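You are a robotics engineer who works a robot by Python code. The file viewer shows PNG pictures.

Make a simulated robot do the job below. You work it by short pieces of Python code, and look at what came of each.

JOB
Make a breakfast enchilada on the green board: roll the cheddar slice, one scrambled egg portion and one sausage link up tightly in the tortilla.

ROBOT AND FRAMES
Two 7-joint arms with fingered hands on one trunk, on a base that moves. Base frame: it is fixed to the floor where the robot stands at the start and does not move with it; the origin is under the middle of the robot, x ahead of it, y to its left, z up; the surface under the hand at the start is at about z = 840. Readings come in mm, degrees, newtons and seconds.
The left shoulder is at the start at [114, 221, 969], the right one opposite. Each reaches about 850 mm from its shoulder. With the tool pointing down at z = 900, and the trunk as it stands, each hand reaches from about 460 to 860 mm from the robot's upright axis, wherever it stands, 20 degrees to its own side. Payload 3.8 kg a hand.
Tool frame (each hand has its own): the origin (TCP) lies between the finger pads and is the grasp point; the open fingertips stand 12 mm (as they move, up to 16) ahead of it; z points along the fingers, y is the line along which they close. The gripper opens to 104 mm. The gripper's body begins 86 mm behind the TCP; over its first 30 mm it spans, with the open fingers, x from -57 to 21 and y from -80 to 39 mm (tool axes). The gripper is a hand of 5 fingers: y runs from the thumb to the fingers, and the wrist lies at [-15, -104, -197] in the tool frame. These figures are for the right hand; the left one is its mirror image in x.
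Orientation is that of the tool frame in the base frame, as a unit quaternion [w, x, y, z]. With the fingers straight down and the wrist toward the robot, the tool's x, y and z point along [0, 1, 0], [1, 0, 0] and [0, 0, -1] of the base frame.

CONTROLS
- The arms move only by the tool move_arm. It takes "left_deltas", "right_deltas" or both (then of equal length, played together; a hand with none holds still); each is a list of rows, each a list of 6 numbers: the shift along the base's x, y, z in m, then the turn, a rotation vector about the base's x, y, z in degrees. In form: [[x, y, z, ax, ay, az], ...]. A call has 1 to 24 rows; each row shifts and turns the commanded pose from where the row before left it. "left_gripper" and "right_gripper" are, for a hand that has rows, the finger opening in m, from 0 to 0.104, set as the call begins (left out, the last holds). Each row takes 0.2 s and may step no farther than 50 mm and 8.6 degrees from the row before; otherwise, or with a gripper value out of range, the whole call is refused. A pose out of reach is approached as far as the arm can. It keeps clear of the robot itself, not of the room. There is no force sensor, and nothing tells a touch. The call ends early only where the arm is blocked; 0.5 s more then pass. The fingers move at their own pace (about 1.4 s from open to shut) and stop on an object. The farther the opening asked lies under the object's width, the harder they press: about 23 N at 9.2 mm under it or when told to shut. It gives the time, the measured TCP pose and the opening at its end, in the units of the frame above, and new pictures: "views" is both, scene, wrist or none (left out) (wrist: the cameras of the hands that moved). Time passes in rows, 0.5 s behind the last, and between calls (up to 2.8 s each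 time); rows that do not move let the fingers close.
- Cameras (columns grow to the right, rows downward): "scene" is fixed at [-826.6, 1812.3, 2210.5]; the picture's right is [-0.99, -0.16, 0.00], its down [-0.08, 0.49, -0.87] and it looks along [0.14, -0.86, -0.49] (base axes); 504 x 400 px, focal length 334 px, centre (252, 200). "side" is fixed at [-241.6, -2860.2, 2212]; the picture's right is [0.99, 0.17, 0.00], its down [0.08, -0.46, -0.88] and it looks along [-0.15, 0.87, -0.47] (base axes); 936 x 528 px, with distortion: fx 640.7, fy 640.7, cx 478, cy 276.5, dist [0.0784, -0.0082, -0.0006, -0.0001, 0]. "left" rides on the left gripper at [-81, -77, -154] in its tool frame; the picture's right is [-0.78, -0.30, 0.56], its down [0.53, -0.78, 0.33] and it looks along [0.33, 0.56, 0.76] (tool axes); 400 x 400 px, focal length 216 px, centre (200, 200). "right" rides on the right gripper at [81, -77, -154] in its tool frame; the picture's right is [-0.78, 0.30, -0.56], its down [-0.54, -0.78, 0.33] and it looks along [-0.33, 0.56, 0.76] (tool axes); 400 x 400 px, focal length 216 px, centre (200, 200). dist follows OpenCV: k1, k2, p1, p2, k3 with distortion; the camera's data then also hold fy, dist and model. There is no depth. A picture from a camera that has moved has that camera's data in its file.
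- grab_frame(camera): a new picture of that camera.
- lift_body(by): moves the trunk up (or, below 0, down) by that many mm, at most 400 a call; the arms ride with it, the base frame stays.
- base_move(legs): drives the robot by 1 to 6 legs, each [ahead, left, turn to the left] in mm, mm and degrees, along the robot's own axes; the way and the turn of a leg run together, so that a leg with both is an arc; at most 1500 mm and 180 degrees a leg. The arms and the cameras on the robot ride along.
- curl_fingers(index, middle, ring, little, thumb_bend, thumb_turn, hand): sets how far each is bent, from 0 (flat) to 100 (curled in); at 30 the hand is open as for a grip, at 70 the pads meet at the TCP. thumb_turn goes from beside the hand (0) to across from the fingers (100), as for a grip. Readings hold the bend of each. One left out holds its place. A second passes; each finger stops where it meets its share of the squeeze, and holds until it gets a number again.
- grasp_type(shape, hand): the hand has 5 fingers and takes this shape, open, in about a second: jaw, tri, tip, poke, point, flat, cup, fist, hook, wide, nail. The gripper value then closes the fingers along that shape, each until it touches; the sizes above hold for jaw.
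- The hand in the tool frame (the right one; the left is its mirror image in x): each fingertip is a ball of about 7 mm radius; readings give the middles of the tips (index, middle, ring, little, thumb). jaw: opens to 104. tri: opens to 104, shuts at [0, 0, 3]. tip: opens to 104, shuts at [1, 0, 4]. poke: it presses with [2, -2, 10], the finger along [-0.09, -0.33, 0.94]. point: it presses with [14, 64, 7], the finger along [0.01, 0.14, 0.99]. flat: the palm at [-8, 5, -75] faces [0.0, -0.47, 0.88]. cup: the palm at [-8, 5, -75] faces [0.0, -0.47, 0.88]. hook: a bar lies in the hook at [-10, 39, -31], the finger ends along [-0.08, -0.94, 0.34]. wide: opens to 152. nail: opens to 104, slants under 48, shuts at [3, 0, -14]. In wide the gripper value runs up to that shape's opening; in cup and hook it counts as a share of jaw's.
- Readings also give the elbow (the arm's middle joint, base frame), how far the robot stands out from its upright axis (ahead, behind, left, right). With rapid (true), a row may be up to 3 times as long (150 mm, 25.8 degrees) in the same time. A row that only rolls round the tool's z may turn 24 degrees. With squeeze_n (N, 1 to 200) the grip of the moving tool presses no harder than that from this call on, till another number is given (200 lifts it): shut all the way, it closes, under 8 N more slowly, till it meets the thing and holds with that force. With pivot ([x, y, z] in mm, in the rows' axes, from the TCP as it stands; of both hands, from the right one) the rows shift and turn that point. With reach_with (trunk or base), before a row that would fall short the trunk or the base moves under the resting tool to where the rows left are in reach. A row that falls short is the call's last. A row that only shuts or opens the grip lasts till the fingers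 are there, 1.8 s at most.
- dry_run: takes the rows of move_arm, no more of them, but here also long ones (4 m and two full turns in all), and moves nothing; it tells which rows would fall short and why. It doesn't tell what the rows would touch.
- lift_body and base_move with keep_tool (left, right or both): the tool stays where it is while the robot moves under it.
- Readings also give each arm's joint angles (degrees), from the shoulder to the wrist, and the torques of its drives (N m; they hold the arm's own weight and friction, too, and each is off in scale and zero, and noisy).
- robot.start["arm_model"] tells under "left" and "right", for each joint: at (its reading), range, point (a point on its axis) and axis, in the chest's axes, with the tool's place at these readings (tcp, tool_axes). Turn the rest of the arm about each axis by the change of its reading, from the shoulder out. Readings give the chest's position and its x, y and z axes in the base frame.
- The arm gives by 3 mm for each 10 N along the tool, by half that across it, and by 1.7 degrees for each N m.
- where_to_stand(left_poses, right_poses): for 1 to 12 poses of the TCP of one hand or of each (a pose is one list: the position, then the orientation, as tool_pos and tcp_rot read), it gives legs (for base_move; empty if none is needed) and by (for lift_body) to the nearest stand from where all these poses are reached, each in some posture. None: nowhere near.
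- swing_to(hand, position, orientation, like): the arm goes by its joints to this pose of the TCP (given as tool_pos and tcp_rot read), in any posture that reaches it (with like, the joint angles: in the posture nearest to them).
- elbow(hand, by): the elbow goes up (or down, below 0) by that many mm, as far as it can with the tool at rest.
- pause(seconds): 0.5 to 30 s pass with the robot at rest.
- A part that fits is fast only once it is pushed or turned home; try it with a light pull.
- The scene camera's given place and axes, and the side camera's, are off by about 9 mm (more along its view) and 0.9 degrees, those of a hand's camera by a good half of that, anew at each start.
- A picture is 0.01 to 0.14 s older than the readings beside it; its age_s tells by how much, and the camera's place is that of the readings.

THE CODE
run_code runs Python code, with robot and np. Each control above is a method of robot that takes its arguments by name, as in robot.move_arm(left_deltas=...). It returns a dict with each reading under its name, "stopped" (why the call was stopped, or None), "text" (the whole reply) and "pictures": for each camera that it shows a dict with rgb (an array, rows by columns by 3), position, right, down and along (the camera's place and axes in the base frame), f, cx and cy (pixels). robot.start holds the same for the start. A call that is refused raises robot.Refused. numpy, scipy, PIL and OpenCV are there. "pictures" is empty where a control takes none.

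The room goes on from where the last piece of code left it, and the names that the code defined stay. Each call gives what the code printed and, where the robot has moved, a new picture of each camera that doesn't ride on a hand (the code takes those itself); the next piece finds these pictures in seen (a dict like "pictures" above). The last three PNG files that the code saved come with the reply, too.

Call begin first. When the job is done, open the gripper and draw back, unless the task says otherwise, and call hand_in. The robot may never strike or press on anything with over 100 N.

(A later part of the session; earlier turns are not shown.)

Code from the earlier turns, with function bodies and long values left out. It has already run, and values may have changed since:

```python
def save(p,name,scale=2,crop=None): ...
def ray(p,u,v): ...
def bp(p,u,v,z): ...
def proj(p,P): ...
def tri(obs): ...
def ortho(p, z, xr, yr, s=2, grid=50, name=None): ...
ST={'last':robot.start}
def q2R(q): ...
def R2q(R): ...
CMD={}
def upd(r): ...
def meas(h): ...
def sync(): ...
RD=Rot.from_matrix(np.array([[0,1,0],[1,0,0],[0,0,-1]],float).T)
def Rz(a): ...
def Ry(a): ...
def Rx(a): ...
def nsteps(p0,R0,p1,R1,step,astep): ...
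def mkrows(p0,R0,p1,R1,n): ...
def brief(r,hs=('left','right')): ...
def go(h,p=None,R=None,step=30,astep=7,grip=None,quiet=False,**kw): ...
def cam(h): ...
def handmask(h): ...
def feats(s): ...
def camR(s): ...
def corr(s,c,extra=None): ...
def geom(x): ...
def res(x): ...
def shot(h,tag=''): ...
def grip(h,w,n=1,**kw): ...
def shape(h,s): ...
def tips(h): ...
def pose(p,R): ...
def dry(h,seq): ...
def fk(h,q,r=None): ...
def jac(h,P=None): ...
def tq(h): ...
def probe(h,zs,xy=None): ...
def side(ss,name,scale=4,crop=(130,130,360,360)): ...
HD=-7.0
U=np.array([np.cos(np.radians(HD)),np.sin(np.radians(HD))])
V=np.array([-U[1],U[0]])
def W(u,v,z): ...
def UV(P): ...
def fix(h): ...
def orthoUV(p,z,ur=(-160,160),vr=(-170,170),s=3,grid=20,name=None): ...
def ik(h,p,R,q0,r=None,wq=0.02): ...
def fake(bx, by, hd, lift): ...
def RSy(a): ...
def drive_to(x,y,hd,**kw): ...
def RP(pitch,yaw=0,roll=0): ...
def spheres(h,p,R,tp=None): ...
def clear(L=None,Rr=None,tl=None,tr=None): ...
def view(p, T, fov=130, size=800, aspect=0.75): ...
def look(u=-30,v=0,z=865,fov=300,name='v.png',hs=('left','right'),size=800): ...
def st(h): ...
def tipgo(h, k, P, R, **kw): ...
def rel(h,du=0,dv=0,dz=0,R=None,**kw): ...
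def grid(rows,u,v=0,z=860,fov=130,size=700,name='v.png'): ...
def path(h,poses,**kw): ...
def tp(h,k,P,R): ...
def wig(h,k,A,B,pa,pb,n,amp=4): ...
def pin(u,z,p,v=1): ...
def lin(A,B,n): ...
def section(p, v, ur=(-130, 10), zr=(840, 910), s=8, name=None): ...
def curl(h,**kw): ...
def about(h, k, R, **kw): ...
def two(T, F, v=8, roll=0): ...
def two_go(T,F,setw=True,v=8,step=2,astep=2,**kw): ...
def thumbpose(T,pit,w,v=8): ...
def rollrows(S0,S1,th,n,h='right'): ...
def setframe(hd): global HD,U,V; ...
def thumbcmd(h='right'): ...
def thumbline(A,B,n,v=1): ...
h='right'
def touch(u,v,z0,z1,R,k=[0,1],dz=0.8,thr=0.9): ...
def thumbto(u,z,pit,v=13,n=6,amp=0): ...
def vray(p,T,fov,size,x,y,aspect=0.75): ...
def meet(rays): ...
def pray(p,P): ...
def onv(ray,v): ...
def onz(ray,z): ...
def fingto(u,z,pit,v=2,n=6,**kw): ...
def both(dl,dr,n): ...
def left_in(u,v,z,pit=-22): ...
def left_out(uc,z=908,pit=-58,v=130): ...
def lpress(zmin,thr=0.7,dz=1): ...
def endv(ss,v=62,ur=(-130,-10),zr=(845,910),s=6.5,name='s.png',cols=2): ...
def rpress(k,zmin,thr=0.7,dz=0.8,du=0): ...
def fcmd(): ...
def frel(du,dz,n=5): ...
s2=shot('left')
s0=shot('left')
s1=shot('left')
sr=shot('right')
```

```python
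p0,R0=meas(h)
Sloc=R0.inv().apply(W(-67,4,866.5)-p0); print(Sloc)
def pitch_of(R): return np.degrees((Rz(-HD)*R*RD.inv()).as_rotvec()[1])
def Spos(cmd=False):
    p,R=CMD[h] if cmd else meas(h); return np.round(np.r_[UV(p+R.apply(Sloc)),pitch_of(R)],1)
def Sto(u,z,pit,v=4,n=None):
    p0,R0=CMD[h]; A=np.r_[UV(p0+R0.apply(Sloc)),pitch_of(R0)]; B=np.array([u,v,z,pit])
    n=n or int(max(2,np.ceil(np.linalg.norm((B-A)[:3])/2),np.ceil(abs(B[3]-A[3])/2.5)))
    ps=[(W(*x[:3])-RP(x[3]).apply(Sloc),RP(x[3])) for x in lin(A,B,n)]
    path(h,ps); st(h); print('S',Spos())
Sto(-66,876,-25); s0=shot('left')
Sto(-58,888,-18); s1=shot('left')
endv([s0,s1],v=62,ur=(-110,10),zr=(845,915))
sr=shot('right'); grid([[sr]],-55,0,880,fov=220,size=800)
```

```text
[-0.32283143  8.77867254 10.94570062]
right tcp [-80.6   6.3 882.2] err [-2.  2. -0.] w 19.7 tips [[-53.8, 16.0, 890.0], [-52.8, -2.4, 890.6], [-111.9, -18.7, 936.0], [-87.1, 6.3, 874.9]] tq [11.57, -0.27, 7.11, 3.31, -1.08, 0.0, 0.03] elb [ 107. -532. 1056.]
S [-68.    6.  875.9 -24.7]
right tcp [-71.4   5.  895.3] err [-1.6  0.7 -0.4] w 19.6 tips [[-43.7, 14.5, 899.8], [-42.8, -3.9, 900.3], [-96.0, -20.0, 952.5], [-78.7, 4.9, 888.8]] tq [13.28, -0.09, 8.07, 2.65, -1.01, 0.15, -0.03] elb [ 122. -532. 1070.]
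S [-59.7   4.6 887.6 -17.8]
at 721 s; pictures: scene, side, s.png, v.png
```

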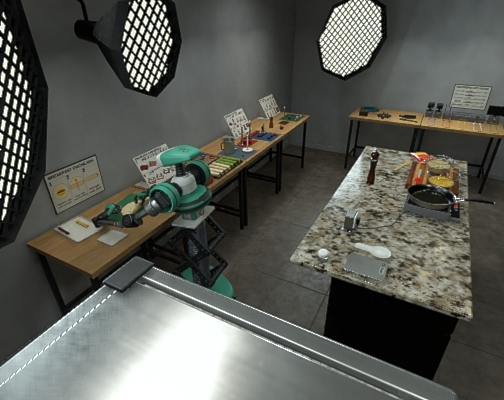

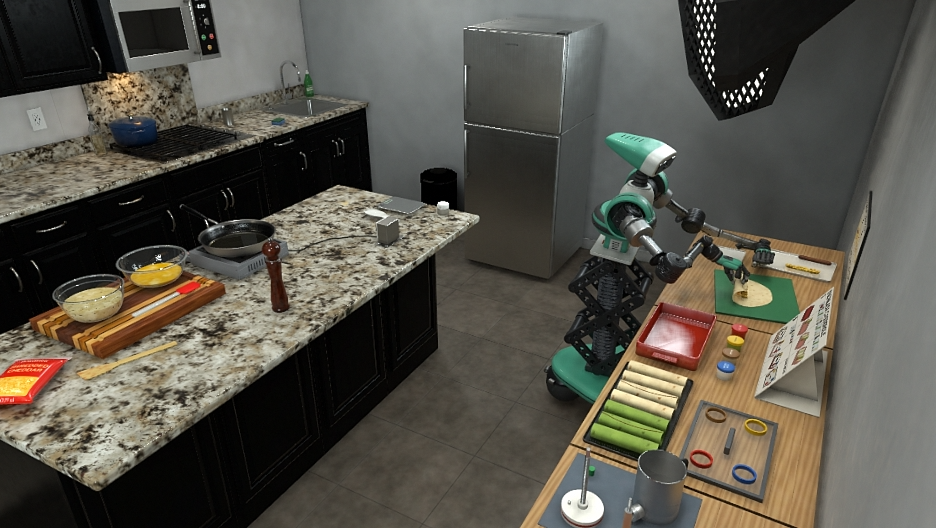

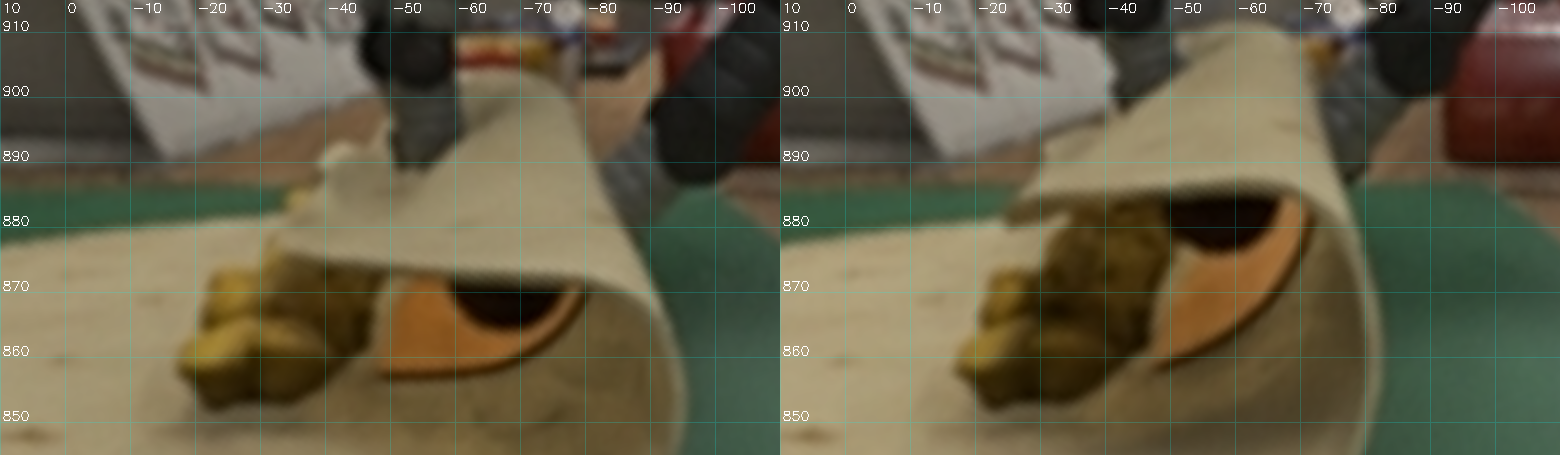

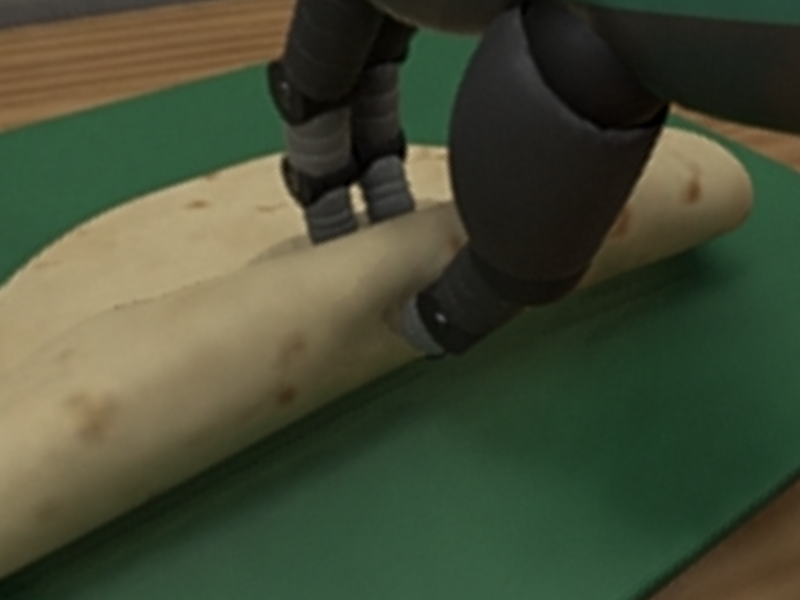

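```python
fix('left'); go('left',W(52,135,903),RP(-61,-90),step=10,astep=3,quiet=True); st('left'); print(clear())
Sto(-45,896,5); s0=shot('left')
Sto(-32,900,25); s1=shot('left')
print(UV(s1['position']))
endv([s0,s1],v=62,ur=(-90,30),zr=(845,925))
sr=shot('right'); grid([[sr]],-35,0,880,fov=260,size=800)
```

```text
left tcp [ 27.3 131.9 906.1] err [-24.7  -3.1   3.1] w 0.2 tips [[22.9, 185.5, 930.9], [36.6, 185.5, 930.0], [53.2, 189.3, 930.7], [8.2, 139.7, 932.2]] tq [16.33, -0.4, 1.63, 4.44, 1.05, -0.56, 0.12] elb [ 315.   87. 1057.]
(127, 32, 4, 861, 878)
right tcp [-53.5   6.2 907.7] err [-0.7  1.9  0. ] w 19.3 tips [[-26.3, 15.7, 901.1], [-25.2, -2.7, 901.1], [-53.9, -19.1, 969.8], [-61.9, 6.4, 904.7]] tq [15.07, -0.41, 8.07, 2.03, -0.73, 0.26, 0.0] elb [ 155. -514. 1093.]
S [-45.7   5.9 896.    5.2]
right tcp [-35.9   5.9 914. ] err [-0.5  1.5  0.4] w 19.3 tips [[-12.6, 15.5, 898.6], [-11.5, -2.9, 898.2], [-15.1, -19.3, 972.6], [-43.7, 6.5, 913.9]] tq [17.49, -0.31, 7.57, 2.54, -0.25, 0.14, 0.05] elb [ 189. -470. 1109.]
S [-32.6   5.6 900.4  25. ]
[-56.22707914 301.43146571 916.55253994]
at 727 s; pictures: scene, side, s.png, v.png
```

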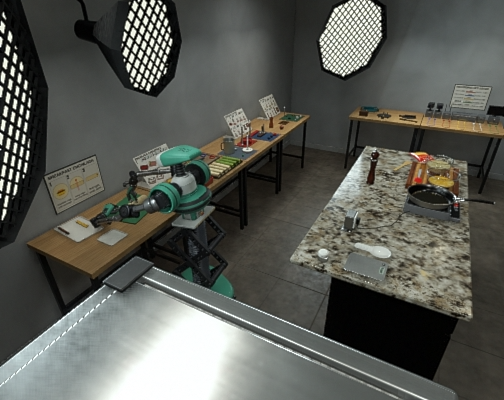

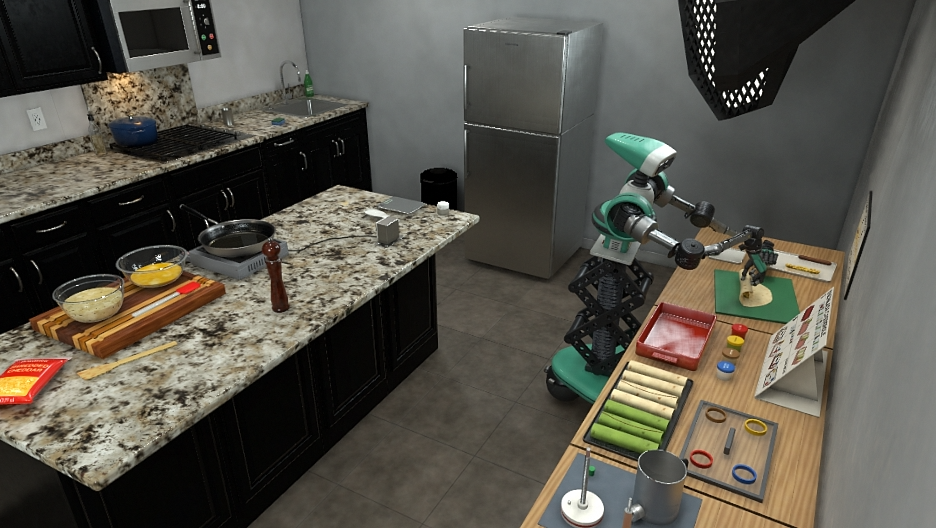

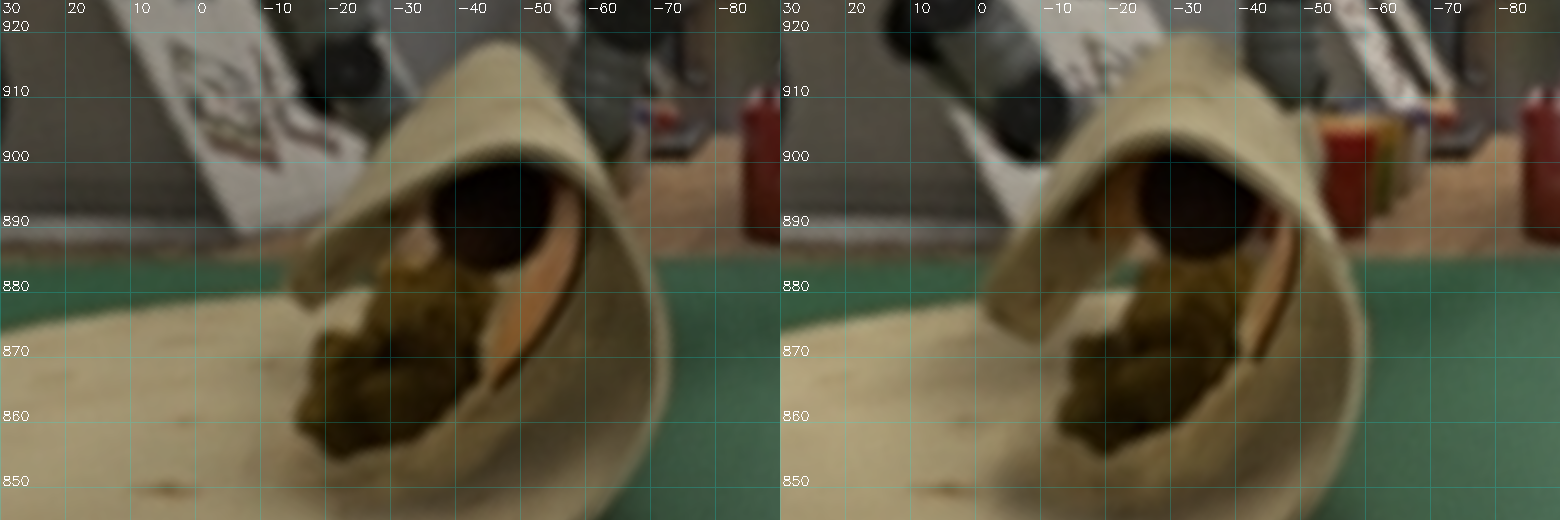

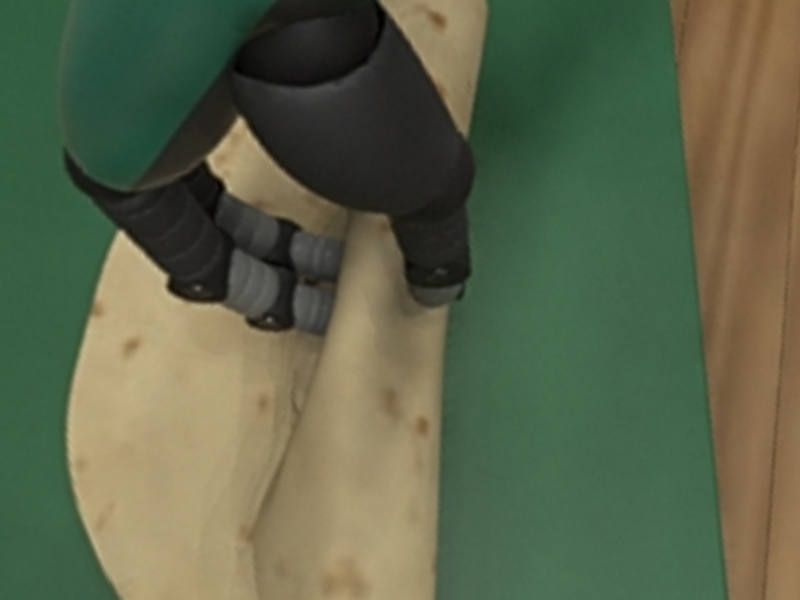

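```python
fix('left')
print(dry(h,[(W(-24,4,899)-RP(47).apply(Sloc),RP(47)),(W(5,4,875)-RP(45).apply(Sloc),RP(45))])['text'][:200])
Sto(-27,901,37); s0=shot('left')
Sto(-23,900,47); s1=shot('left'); print(ST['last']['right_joint angles'])
endv([s0,s1],v=62,ur=(-80,40),zr=(845,925))
sr=shot('right'); grid([[sr]],-20,0,875,fov=260,size=800)
```

```text
right hand would fall short: row 2 (row 2: the arm is stretched; short by 8.0 mm and 0.0 degrees; the last pose is in reach with the trunk moved by -150.0 mm; with reach_with the robot looks for a place from which the rows are in reach)
right fingertips at the last pose, as now bent (base frame): [[527.0, -266.0, 866.0], [524.0, -284.0, 866.0], [543.0, -304.0, 937.0], [545.0, -315.0, 942.0], [502.0, -270.0, 892.0]]
right hand would fall short: row 2 (row 2: the arm is stretched; short by 8.0 mm and 0.0 degrees; the last pose is in reach with the trunk moved by -150.0 mm; with reach_with the robot looks for a pla
right tcp [-27.2   4.8 914.6] err [ 0.2  0.5 -0.4] w 19.3 tips [[-7.7, 14.4, 894.6], [-6.8, -4.0, 894.0], [5.6, -20.4, 967.4], [-34.8, 5.5, 916.1]] tq [18.47, -0.02, 6.72, 2.59, -0.03, -0.03, 0.08] elb [ 211. -432. 1117.]
S [-26.9   4.5 900.6  37.4]
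right tcp [-19.5   5.2 913.1] err [ 1.4  0.8 -0.8] w 19.3 tips [[-3.6, 14.6, 890.0], [-2.9, -3.8, 889.4], [21.5, -19.9, 959.8], [-26.8, 5.9, 915.9]] tq [19.67, -1.26, 4.84, 2.29, 0.25, -0.28, -0.01] elb [ 233. -376. 1129.]
S [-21.6   4.8 899.2  47. ]
[84.9, 3.3, -72.2, 37.3, 74.5, -99.7, 30.3]
at 731 s; pictures: scene, side, s.png, v.png
```

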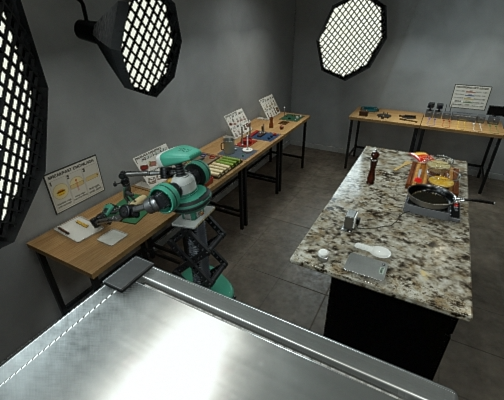

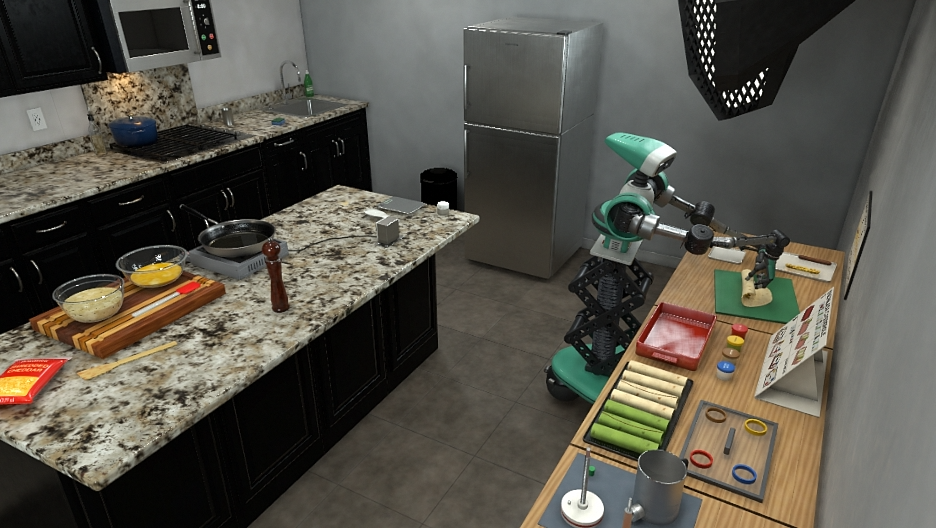

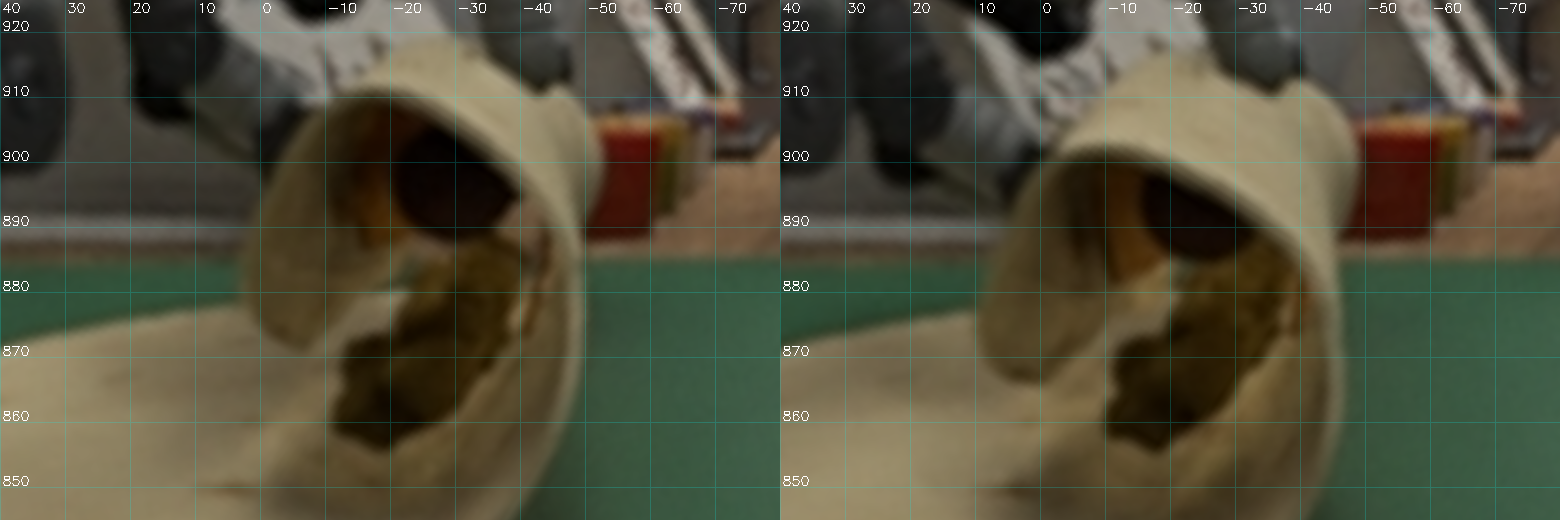

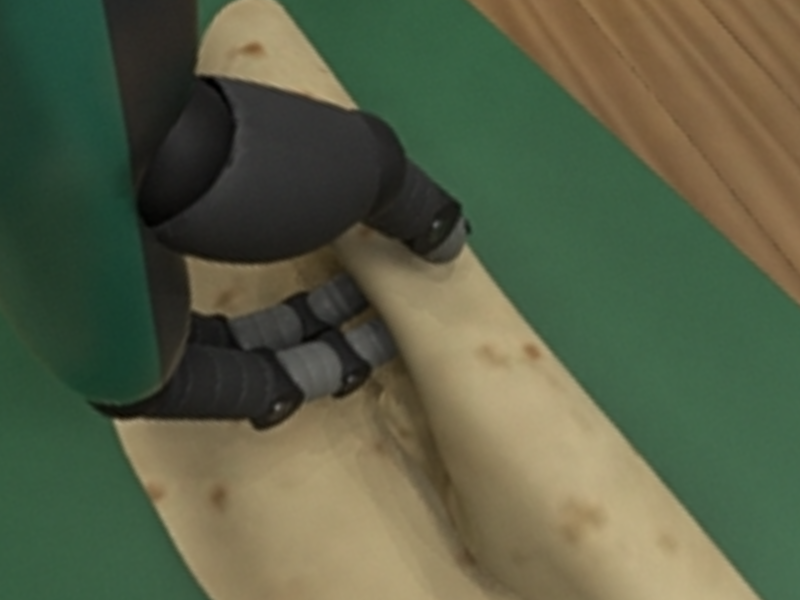

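```python
r=upd(robot.lift_body(by=-50,keep_tool='both')); print(r['stopped'],r['chest position']); st(h); st('left'); fix(h); fix('left'); print(Spos(),ST['last']['right_joint angles'],ST['last']['left_joint angles'])
for pit,u in((47,-5),(45,5),(40,10),(35,15),(30,25)):
    print(pit,u,robot.dry_run(right_deltas=mkrows(*CMD[h],W(u,4,875)-RP(pit).apply(Sloc),RP(pit),1))['text'][:110])
print(robot.dry_run(left_deltas=mkrows(*CMD['left'],W(62,135,903),RP(-61,-90),1))['text'][:200])
s1=shot('left'); endv([s1],v=62,ur=(-80,40),zr=(845,925),cols=1)
```

```text
None [-39.1, -95.0, 1179.1]
right tcp [-19.    5.2 913. ] err [ 1.9  0.8 -0.9] w 19.3 tips [[-3.1, 14.6, 890.0], [-2.3, -3.8, 889.3], [21.9, -20.0, 959.8], [-26.3, 5.9, 915.8]] tq [19.05, -0.9, 4.82, 2.12, 0.2, -0.2, -0.08] elb [ 232. -376. 1126.]
left tcp [ 29.1 131.8 903.9] err [ 1.6 -0.3 -1.9] w 0.2 tips [[24.7, 185.3, 928.7], [38.4, 185.3, 927.9], [55.0, 189.1, 928.6], [10.0, 139.5, 930.0]] tq [16.27, -0.46, 1.24, 4.47, 1.08, -0.54, 0.18] elb [ 322.   77. 1071.]
[-21.    4.8 899.1  46.9] [85.2, 3.7, -72.0, 38.2, 74.6, -100.1, 30.8] [70.7, 8.1, -27.4, 2.3, 123.7, -97.7, -113.0]
47 -5 every row is in reach
right fingertips at the last pose, as now bent (base frame): [[516.0, -264.0, 866.0], [5
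45 5 right hand would fall short: row 1 (row 1: the arm is stretched; short by 4.0 mm and 0.0 degrees; the last pos
40 10 every row is in reach
right fingertips at the last pose, as now bent (base frame): [[532.0, -267.0, 868.0], [5
35 15 every row is in reach
right fingertips at the last pose, as now bent (base frame): [[537.0, -268.0, 870.0], [5
30 25 every row is in reach
right fingertips at the last pose, as now bent (base frame): [[548.0, -270.0, 872.0], [5
left hand would fall short: row 1 (row 1: the arm is stretched; short by 32.0 mm and 2.0 degrees; the last pose is in reach with the trunk moved by -150.0 mm; with reach_with the robot looks for a pla
at 732 s; pictures: scene, side, s.png
```

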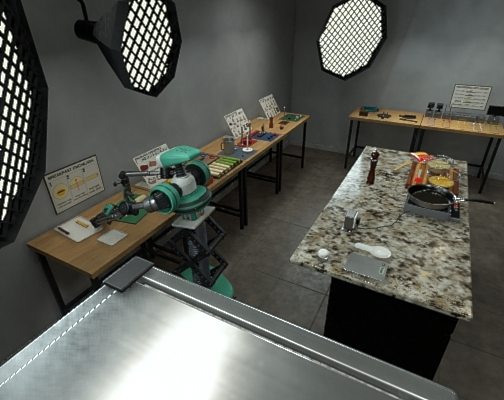

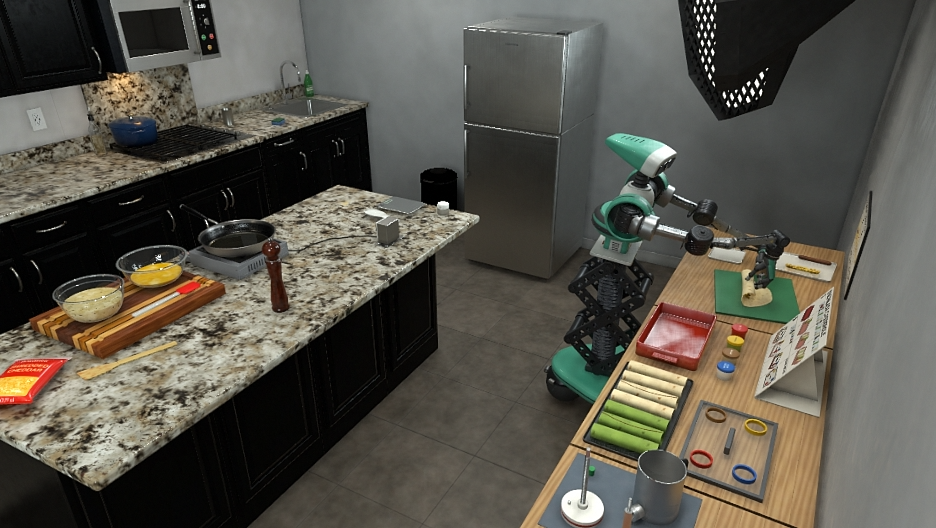

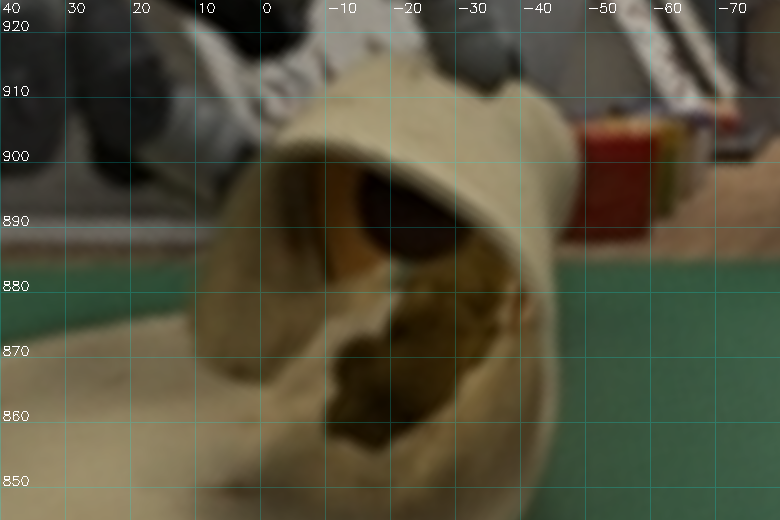

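```python
go('left',W(5,138,908),RP(-59,-90),step=10,astep=3,quiet=True); st('left'); fix('left'); print(ST['last']['left_joint angles'])
r=upd(robot.lift_body(by=-55,keep_tool='both')); print(r['stopped'],r['chest position'],r['text'][:200]); st(h); st('left'); fix(h); fix('left'); print(Spos(),ST['last']['right_joint angles'],ST['last']['left_joint angles'])
for pit,u in((47,0),(45,10),(40,20),(35,30)):
    print(pit,u,robot.dry_run(right_deltas=mkrows(*CMD[h],W(u,4,875)-RP(pit).apply(Sloc),RP(pit),1))['text'][:110])
for u in (45,55,65): print(u,robot.dry_run(left_deltas=mkrows(*CMD['left'],W(u,130,905),RP(-59,-90),1))['text'][:100])
```

```text
left tcp [ 28.8 131.7 903.7] err [23.8 -6.3 -4.3] w 0.2 tips [[24.4, 185.1, 928.7], [38.1, 185.1, 927.8], [54.7, 188.9, 928.5], [9.7, 139.4, 929.9]] tq [16.55, 0.28, 1.11, 4.49, 1.08, -0.54, 0.15] elb [ 319.   77. 1071.]
[70.6, 8.2, -27.4, 2.4, 123.7, -97.7, -113.0]
None [-38.0, -95.1, 1176.1] time_s: 733.6
left_tool_pos: [556.2, -151.8, 903.6]
left_tcp_rot: [0.491, 0.865, -0.087, -0.048]
left_grip_width: 0.2
left_shape: fist
left_bend: [100.0, 100.0, 100.0, 100.0, 86.0, 85.0]
left_fingerti
right tcp [-19.    5.2 913. ] err [0. 0. 0.] w 19.3 tips [[-3.1, 14.6, 890.0], [-2.4, -3.8, 889.3], [22.0, -20.0, 959.8], [-26.3, 5.9, 915.8]] tq [18.74, -1.36, 4.47, 2.17, 0.2, -0.17, -0.04] elb [ 234. -374. 1124.]
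left tcp [ 29.5 132.3 903.6] err [ 0.7  0.5 -0.1] w 0.2 tips [[25.1, 185.9, 928.1], [38.8, 185.9, 927.2], [55.5, 189.7, 927.9], [10.4, 140.2, 929.7]] tq [16.56, -0.06, 1.15, 4.32, 1.05, -0.62, 0.11] elb [ 325.   80. 1072.]
[-21.    4.8 899.1  46.9] [85.4, 4.0, -71.9, 38.8, 74.6, -100.4, 31.1] [70.9, 8.1, -26.4, 2.1, 123.1, -98.1, -113.2]
47 0 right hand would fall short: row 1 (row 1: the arm is stretched; short by 6.0 mm and 0.0 degrees; the last pos
45 10 right hand would fall short: row 1 (row 1: the arm is stretched; short by 10.0 mm and 0.0 degrees; the last po
40 20 every row is in reach
right fingertips at the last pose, as now bent (base frame): [[542.0, -269.0, 868.0], [5
35 30 every row is in reach
right fingertips at the last pose, as now bent (base frame): [[552.0, -271.0, 870.0], [5
45 left hand would fall short: row 1 (row 1: the arm is stretched; short by 13.0 mm and 0.0 degrees; th
55 left hand would fall short: row 1 (row 1: the arm is stretched; short by 23.0 mm and 0.0 degrees; th
65 left hand would fall short: row 1 (row 1: the arm is stretched; short by 33.0 mm and 0.0 degrees; th
at 734 s; pictures: scene, side
```

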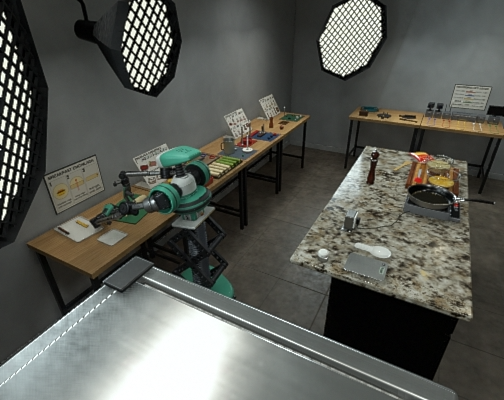

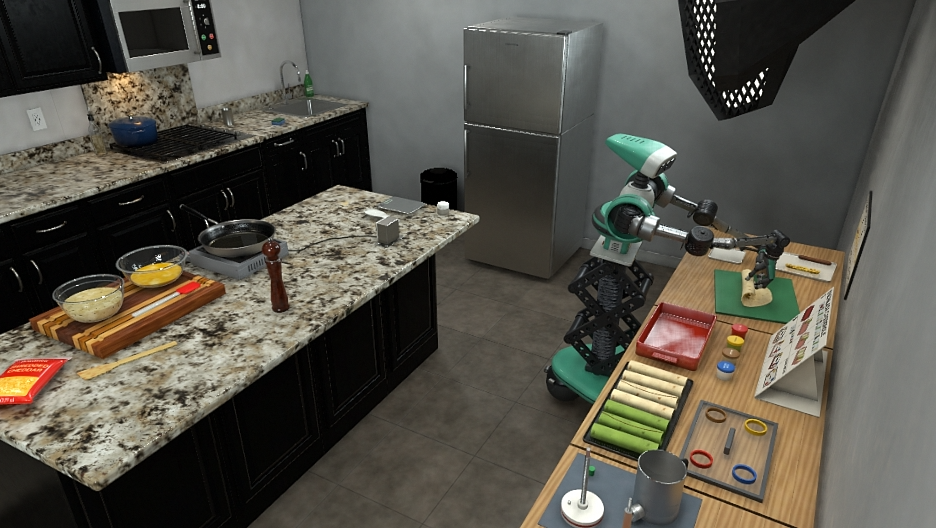

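```python
for d in ((0,0,30),(0,30,20),(-20,0,20),(-10,25,30)):
    p=CMD['left'][0]+np.r_[d[0]*U+d[1]*V,d[2]]
    print(d,robot.dry_run(left_deltas=mkrows(*CMD['left'],p,CMD['left'][1],3))['text'][:230].replace('\n',' | '))
r=upd(robot.move_arm(left_deltas=[[0,0,0.01,0,0,0]]*4)); print(r['text'][:300]); st('left'); print(r['left_joint angles'])
```

```text
(0, 0, 30) left hand would fall short: row 1, 3 (row 1: joint 4 at its end (1 is at the shoulder); short by 6.0 mm and 0.0 degrees; another posture of the arm reaches the last pose; with reach_with the robot looks for a place from which the 
(0, 30, 20) left hand would fall short: row 3 (row 3: joint 4 at its end (1 is at the shoulder); short by 13.0 mm and 0.0 degrees; another posture of the arm reaches the last pose; with reach_with the robot looks for a place from which the ro
(-20, 0, 20) left hand would fall short: row 1, 2, 3 (row 1: joint 4 at its end (1 is at the shoulder); short by 9.0 mm and 0.0 degrees; another posture of the arm reaches the last pose; with reach_with the robot looks for a place from which t
(-10, 25, 30) left hand would fall short: row 1, 2, 3 (row 1: joint 4 at its end (1 is at the shoulder); short by 8.0 mm and 0.0 degrees; another posture of the arm reaches the last pose; with reach_with the robot looks for a place from which t
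time_s: 734.9
left_tool_pos: [556.3, -149.5, 906.8]
left_tcp_rot: [0.492, 0.864, -0.091, -0.051]
left_grip_width: 0.2
left_shape: fist
left_bend: [100.0, 100.0, 100.0, 100.0, 86.0, 85.0]
left_fingertips: [[-4.7, -6.5, -58.6], [9.0, -7.3, -58.2], [25.6, -8.7, -61.9], [37.1, -10.2, -67.5], [-19.1, 18.
left tcp [ 29.2 134.5 906.8] err [-0.3  2.3  3.2] w 0.2 tips [[25.3, 188.3, 931.1], [39.0, 188.2, 930.2], [55.7, 191.8, 930.9], [10.2, 142.8, 932.9]] tq [16.94, -0.76, 1.64, 4.21, 1.18, -0.46, 0.09] elb [ 322.   81. 1065.]
[69.4, 9.1, -26.1, 6.2, 123.1, -97.5, -111.0]
at 735 s; pictures: scene, side
```

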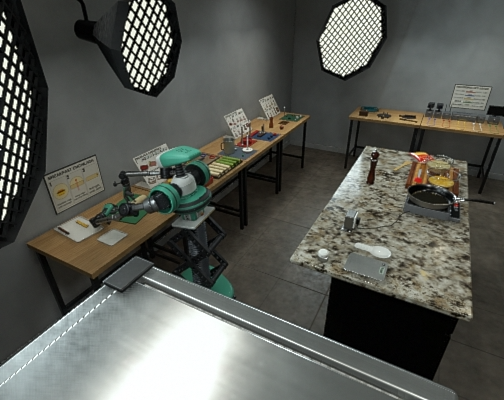

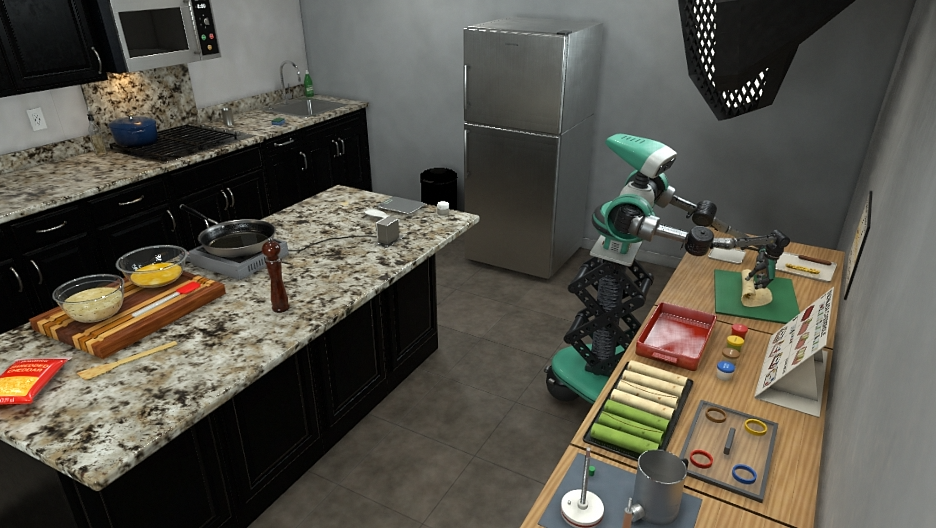

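```python
fix('left')
qa=np.array(ST['last']['left_joint angles']); Pt,Rt=W(5,160,950),RP(-50,-90)
qb,e,a=ik('left',Pt,Rt,qa+np.array([-15,5,0,50,0,5,0])); print(np.round(qb,1),e,a)
for t in np.linspace(0,1,7):
    o=fk('left',qa*(1-t)+qb*t,None); print(np.round(UV(o[0])),clear((o[0],o[1]),None))
```

```text
[ 50.2  26.1 -25.   58.2 122.  -82.8 -85.3] 0.0037585496906581734 0.0012579436060676454
[ 30. 133. 908.] (108, 32, 5, 871, 879)
[ 35. 141. 912.] (112, 12, 56, 879, 879)
[ 36. 149. 918.] (111, 12, 56, 888, 879)
[ 34. 155. 924.] (108, 12, 56, 899, 879)
[ 28. 159. 932.] (104, 12, 56, 911, 879)
[ 19. 161. 941.] (99, 12, 56, 922, 879)
[  5. 160. 950.] (92, 20, 56, 933, 879)
at 735 s; pictures: none, as the robot has not moved
```

```python
q=Rt.as_quat(); 
r=upd(robot.swing_to(hand='left',position=list(map(float,Pt)),orientation=[float(q[3]),float(q[0]),float(q[1]),float(q[2])],like=list(map(float,qb)))); print(r['stopped'],r['left_joint angles']); fix('left'); st('left'); st(h)
r=upd(robot.lift_body(by=-60,keep_tool='both')); print(r['stopped'],r['chest position']); st(h); st('left'); fix(h); fix('left'); print(Spos(),ST['last']['right_joint angles'],ST['last']['left_joint angles'])
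for pit,u in((47,0),(45,10),(40,20),(35,30)):
    print(pit,u,robot.dry_run(right_deltas=mkrows(*CMD[h],W(u,4,875)-RP(pit).apply(Sloc),RP(pit),1))['text'][:110])
for u,pit,z in ((40,-58,908),(50,-58,908),(60,-58,908),(60,-50,905)):
    qq,e,a=ik('left',W(u,130,z),RP(pit,-90),np.array(ST['last']['left_joint angles'])); print(u,pit,np.round(qq),round(e,1))
```

```text
None [49.5, 25.2, -22.7, 58.7, 120.1, -83.5, -84.8]
left tcp [  4.3 160.4 949.9] err [0. 0. 0.] w 0.2 tips [[-0.6, 209.5, 982.4], [13.1, 209.7, 981.6], [29.7, 213.5, 982.9], [-14.9, 164.0, 976.8]] tq [15.03, 1.63, 4.2, 4.83, 1.31, -0.1, 0.12] elb [272. 180. 996.]
right tcp [-19.3   5.2 912.9] err [-0.2  0.1 -0.1] w 19.3 tips [[-3.3, 14.7, 889.9], [-2.6, -3.7, 889.2], [21.8, -19.9, 959.7], [-26.5, 5.9, 915.7]] tq [18.61, -0.34, 4.52, 2.67, 0.21, -0.23, 0.02] elb [ 232. -378. 1124.]
None [-19.5, -99.8, 1114.9]
right tcp [-20.5   6.7 915.6] err [-1.4  1.6  2.6] w 19.3 tips [[-4.7, 16.3, 892.5], [-4.0, -2.1, 891.8], [20.9, -18.6, 962.0], [-27.7, 7.4, 918.4]] tq [18.18, -0.39, 5.74, 2.28, 0.24, -0.21, -0.04] elb [ 246. -411. 1078.]
left tcp [  4.5 159.9 950.4] err [ 0.2 -0.5  0.5] w 0.2 tips [[-0.4, 208.8, 983.4], [13.3, 209.0, 982.5], [29.9, 212.8, 983.9], [-14.7, 163.3, 977.4]] tq [13.57, 2.2, 4.63, 4.93, 1.2, 0.24, 0.12] elb [287. 195. 932.]
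[-22.6   6.4 901.7  47.3] [92.5, 9.4, -69.0, 51.3, 77.8, -108.1, 38.2] [52.0, 29.2, -20.1, 72.4, 120.4, -80.7, -73.5]
47 0 every row is in reach
right fingertips at the last pose, as now bent (base frame): [[522.0, -266.0, 864.0], [5
45 10 every row is in reach
right fingertips at the last pose, as now bent (base frame): [[533.0, -269.0, 864.0], [5
40 20 every row is in reach
right fingertips at the last pose, as now bent (base frame): [[543.0, -270.0, 866.0], [5
35 30 every row is in reach
right fingertips at the last pose, as now bent (base frame): [[553.0, -273.0, 868.0], [5
40 -58 [ 57.  19. -20.  51. 122. -85. -88.] 0.0
50 -58 [ 60.  17. -21.  45. 122. -86. -89.] 0.0
60 -58 [ 64.  16. -21.  38. 121. -88. -92.] 0.0
60 -50 [ 64.  18. -25.  44. 117. -85. -87.] 0.0
at 739 s; pictures: scene, side
```

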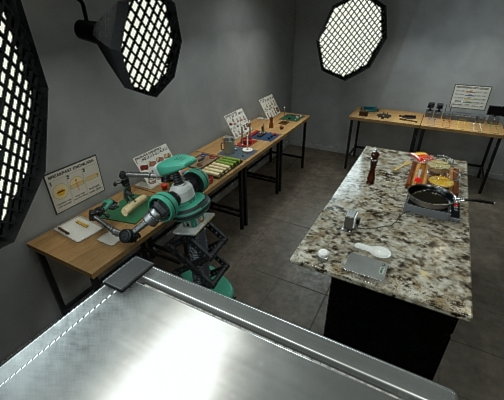

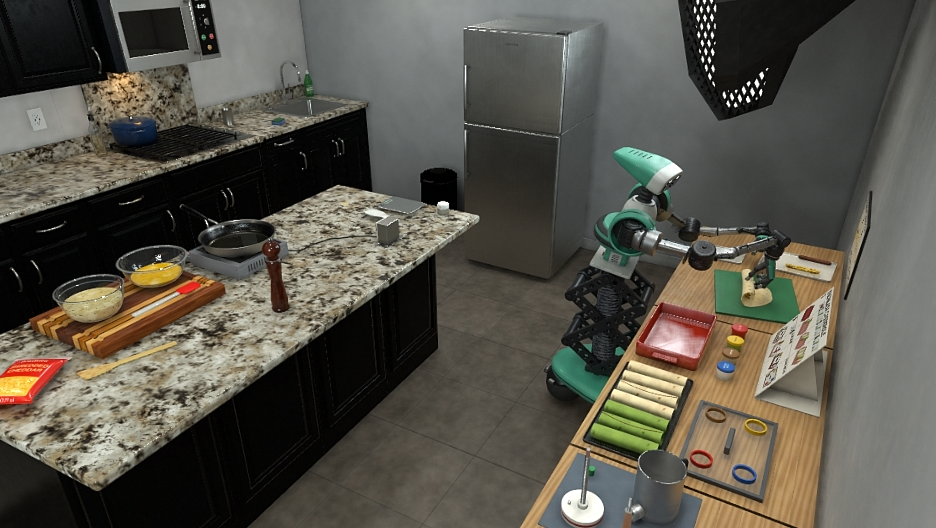

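```python
go('left',W(52,132,910),RP(-58,-90),step=10,astep=3,quiet=True); st('left'); print(ST['last']['left_joint angles'],clear()); fix('left')
s0=shot('left'); print(UV(s0['position']))
Sto(-21,894,47); s1=shot('left')
endv([s0,s1],v=62,ur=(-75,45),zr=(845,925))
sr=shot('right'); grid([[sr]],-15,0,870,fov=300,size=900)
```

```text
left tcp [ 53.5 131.2 910.4] err [ 1.5 -0.8  0.4] w 0.2 tips [[49.4, 184.5, 935.7], [63.0, 184.5, 934.7], [79.7, 188.3, 935.4], [34.7, 138.8, 936.7]] tq [15.47, 1.39, 2.74, 5.57, 1.11, -0.02, 0.18] elb [314. 125. 950.]
[61.0, 16.8, -20.5, 43.2, 121.6, -87.2, -89.7] (101, 32, 5, 876, 882)
[-29.82416583 301.28474725 923.65313711]
right tcp [-18.5   3.7 907.5] err [ 0.5 -0.6 -0.4] w 18.2 tips [[-3.5, 13.4, 886.1], [-3.0, -6.0, 887.3], [22.4, -21.3, 954.4], [-23.9, 4.6, 909.0]] tq [17.17, 0.09, 5.58, 1.99, -0.08, -0.04, -0.04] elb [ 248. -415. 1076.]
S [-20.4   3.4 893.6  46.8]
at 743 s; pictures: scene, side, s.png, v.png
```

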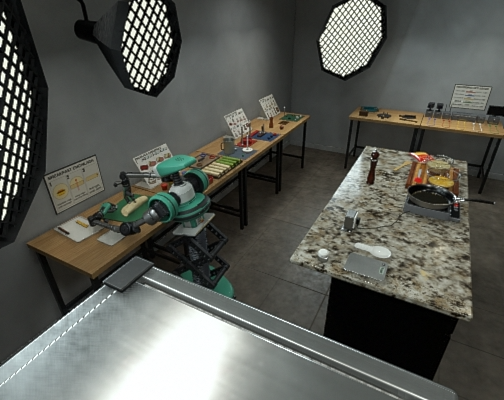

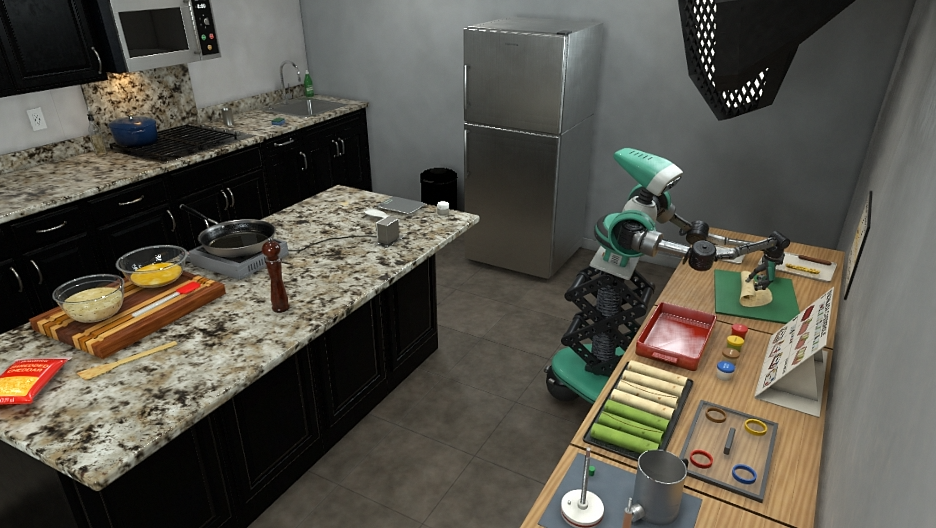

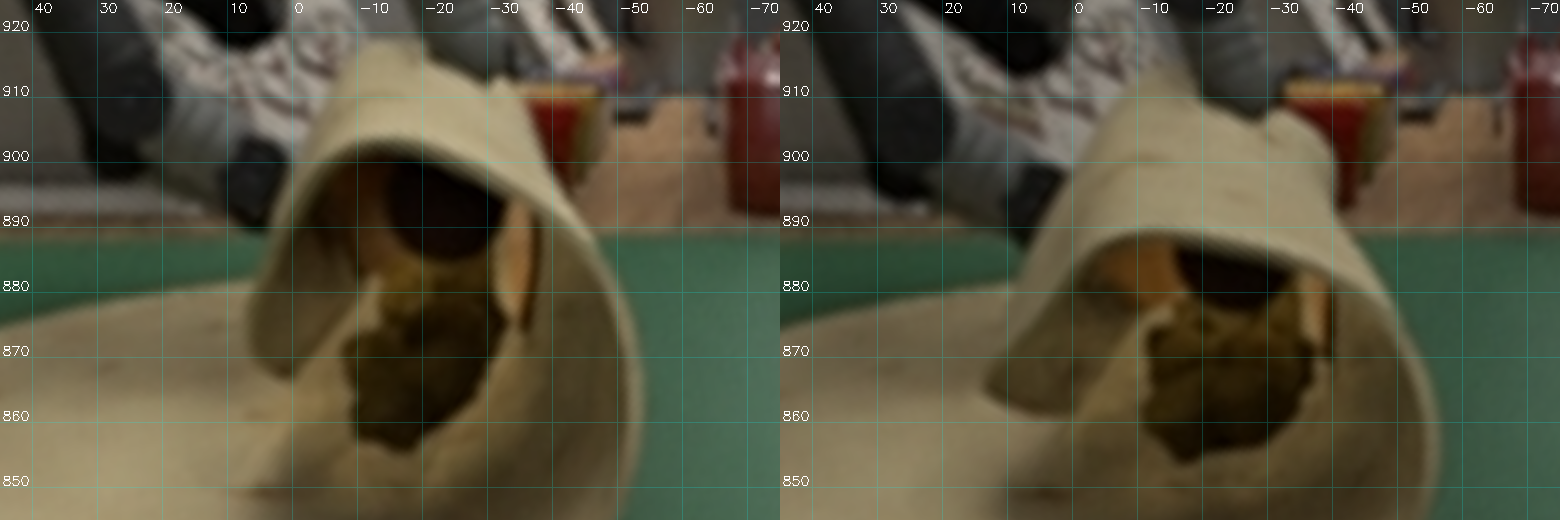

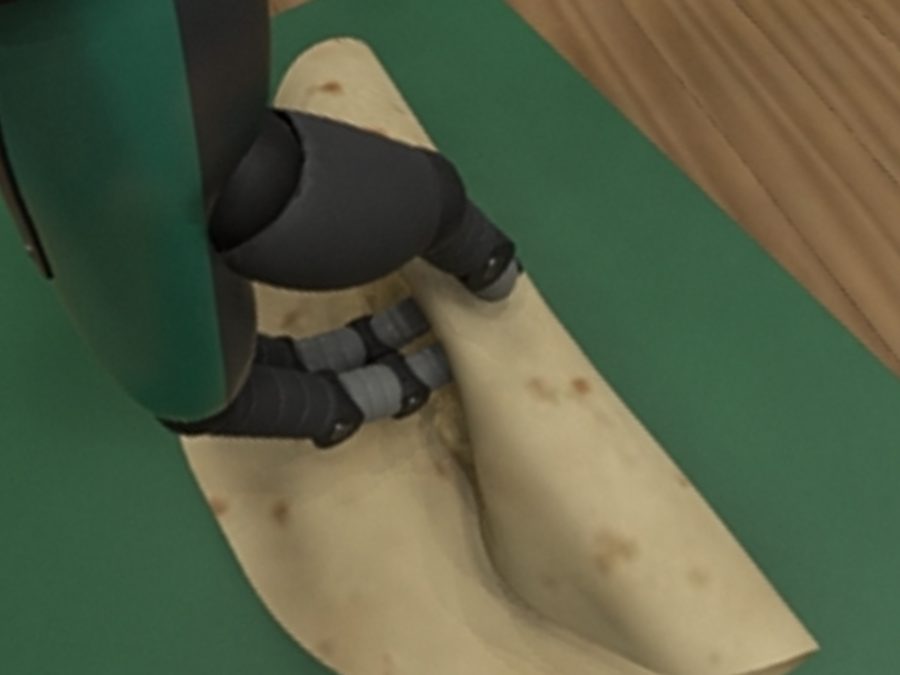

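```python
Sto(-22,901,48); s1=shot('left'); sr=shot('right')
endv([s1],v=62,ur=(-75,45),zr=(845,925),cols=1,s=8)
orthoUV(sr,854,ur=(-80,110),vr=(-140,150),s=4,name='o.png'); print(ST['last']['right_fingertips'])
```

```text
right tcp [-19.6   2.9 912.9] err [ 0.1 -1.4 -1.9] w 18.1 tips [[-4.5, 12.3, 891.7], [-4.6, -6.8, 892.4], [22.2, -22.3, 958.9], [-21.7, 3.5, 912.7]] tq [17.68, -0.2, 5.48, 1.54, 0.17, -0.12, -0.07] elb [ 248. -417. 1091.]
S [-21.9   2.6 899.1  48. ]
[[9.4, 25.8, 3.0], [-9.7, 25.3, 2.6], [-25.1, -6.1, -61.9], [-35.5, -7.6, -67.6], [0.6, -1.3, 1.7]]
at 746 s; pictures: scene, side, s.png, o.png
```

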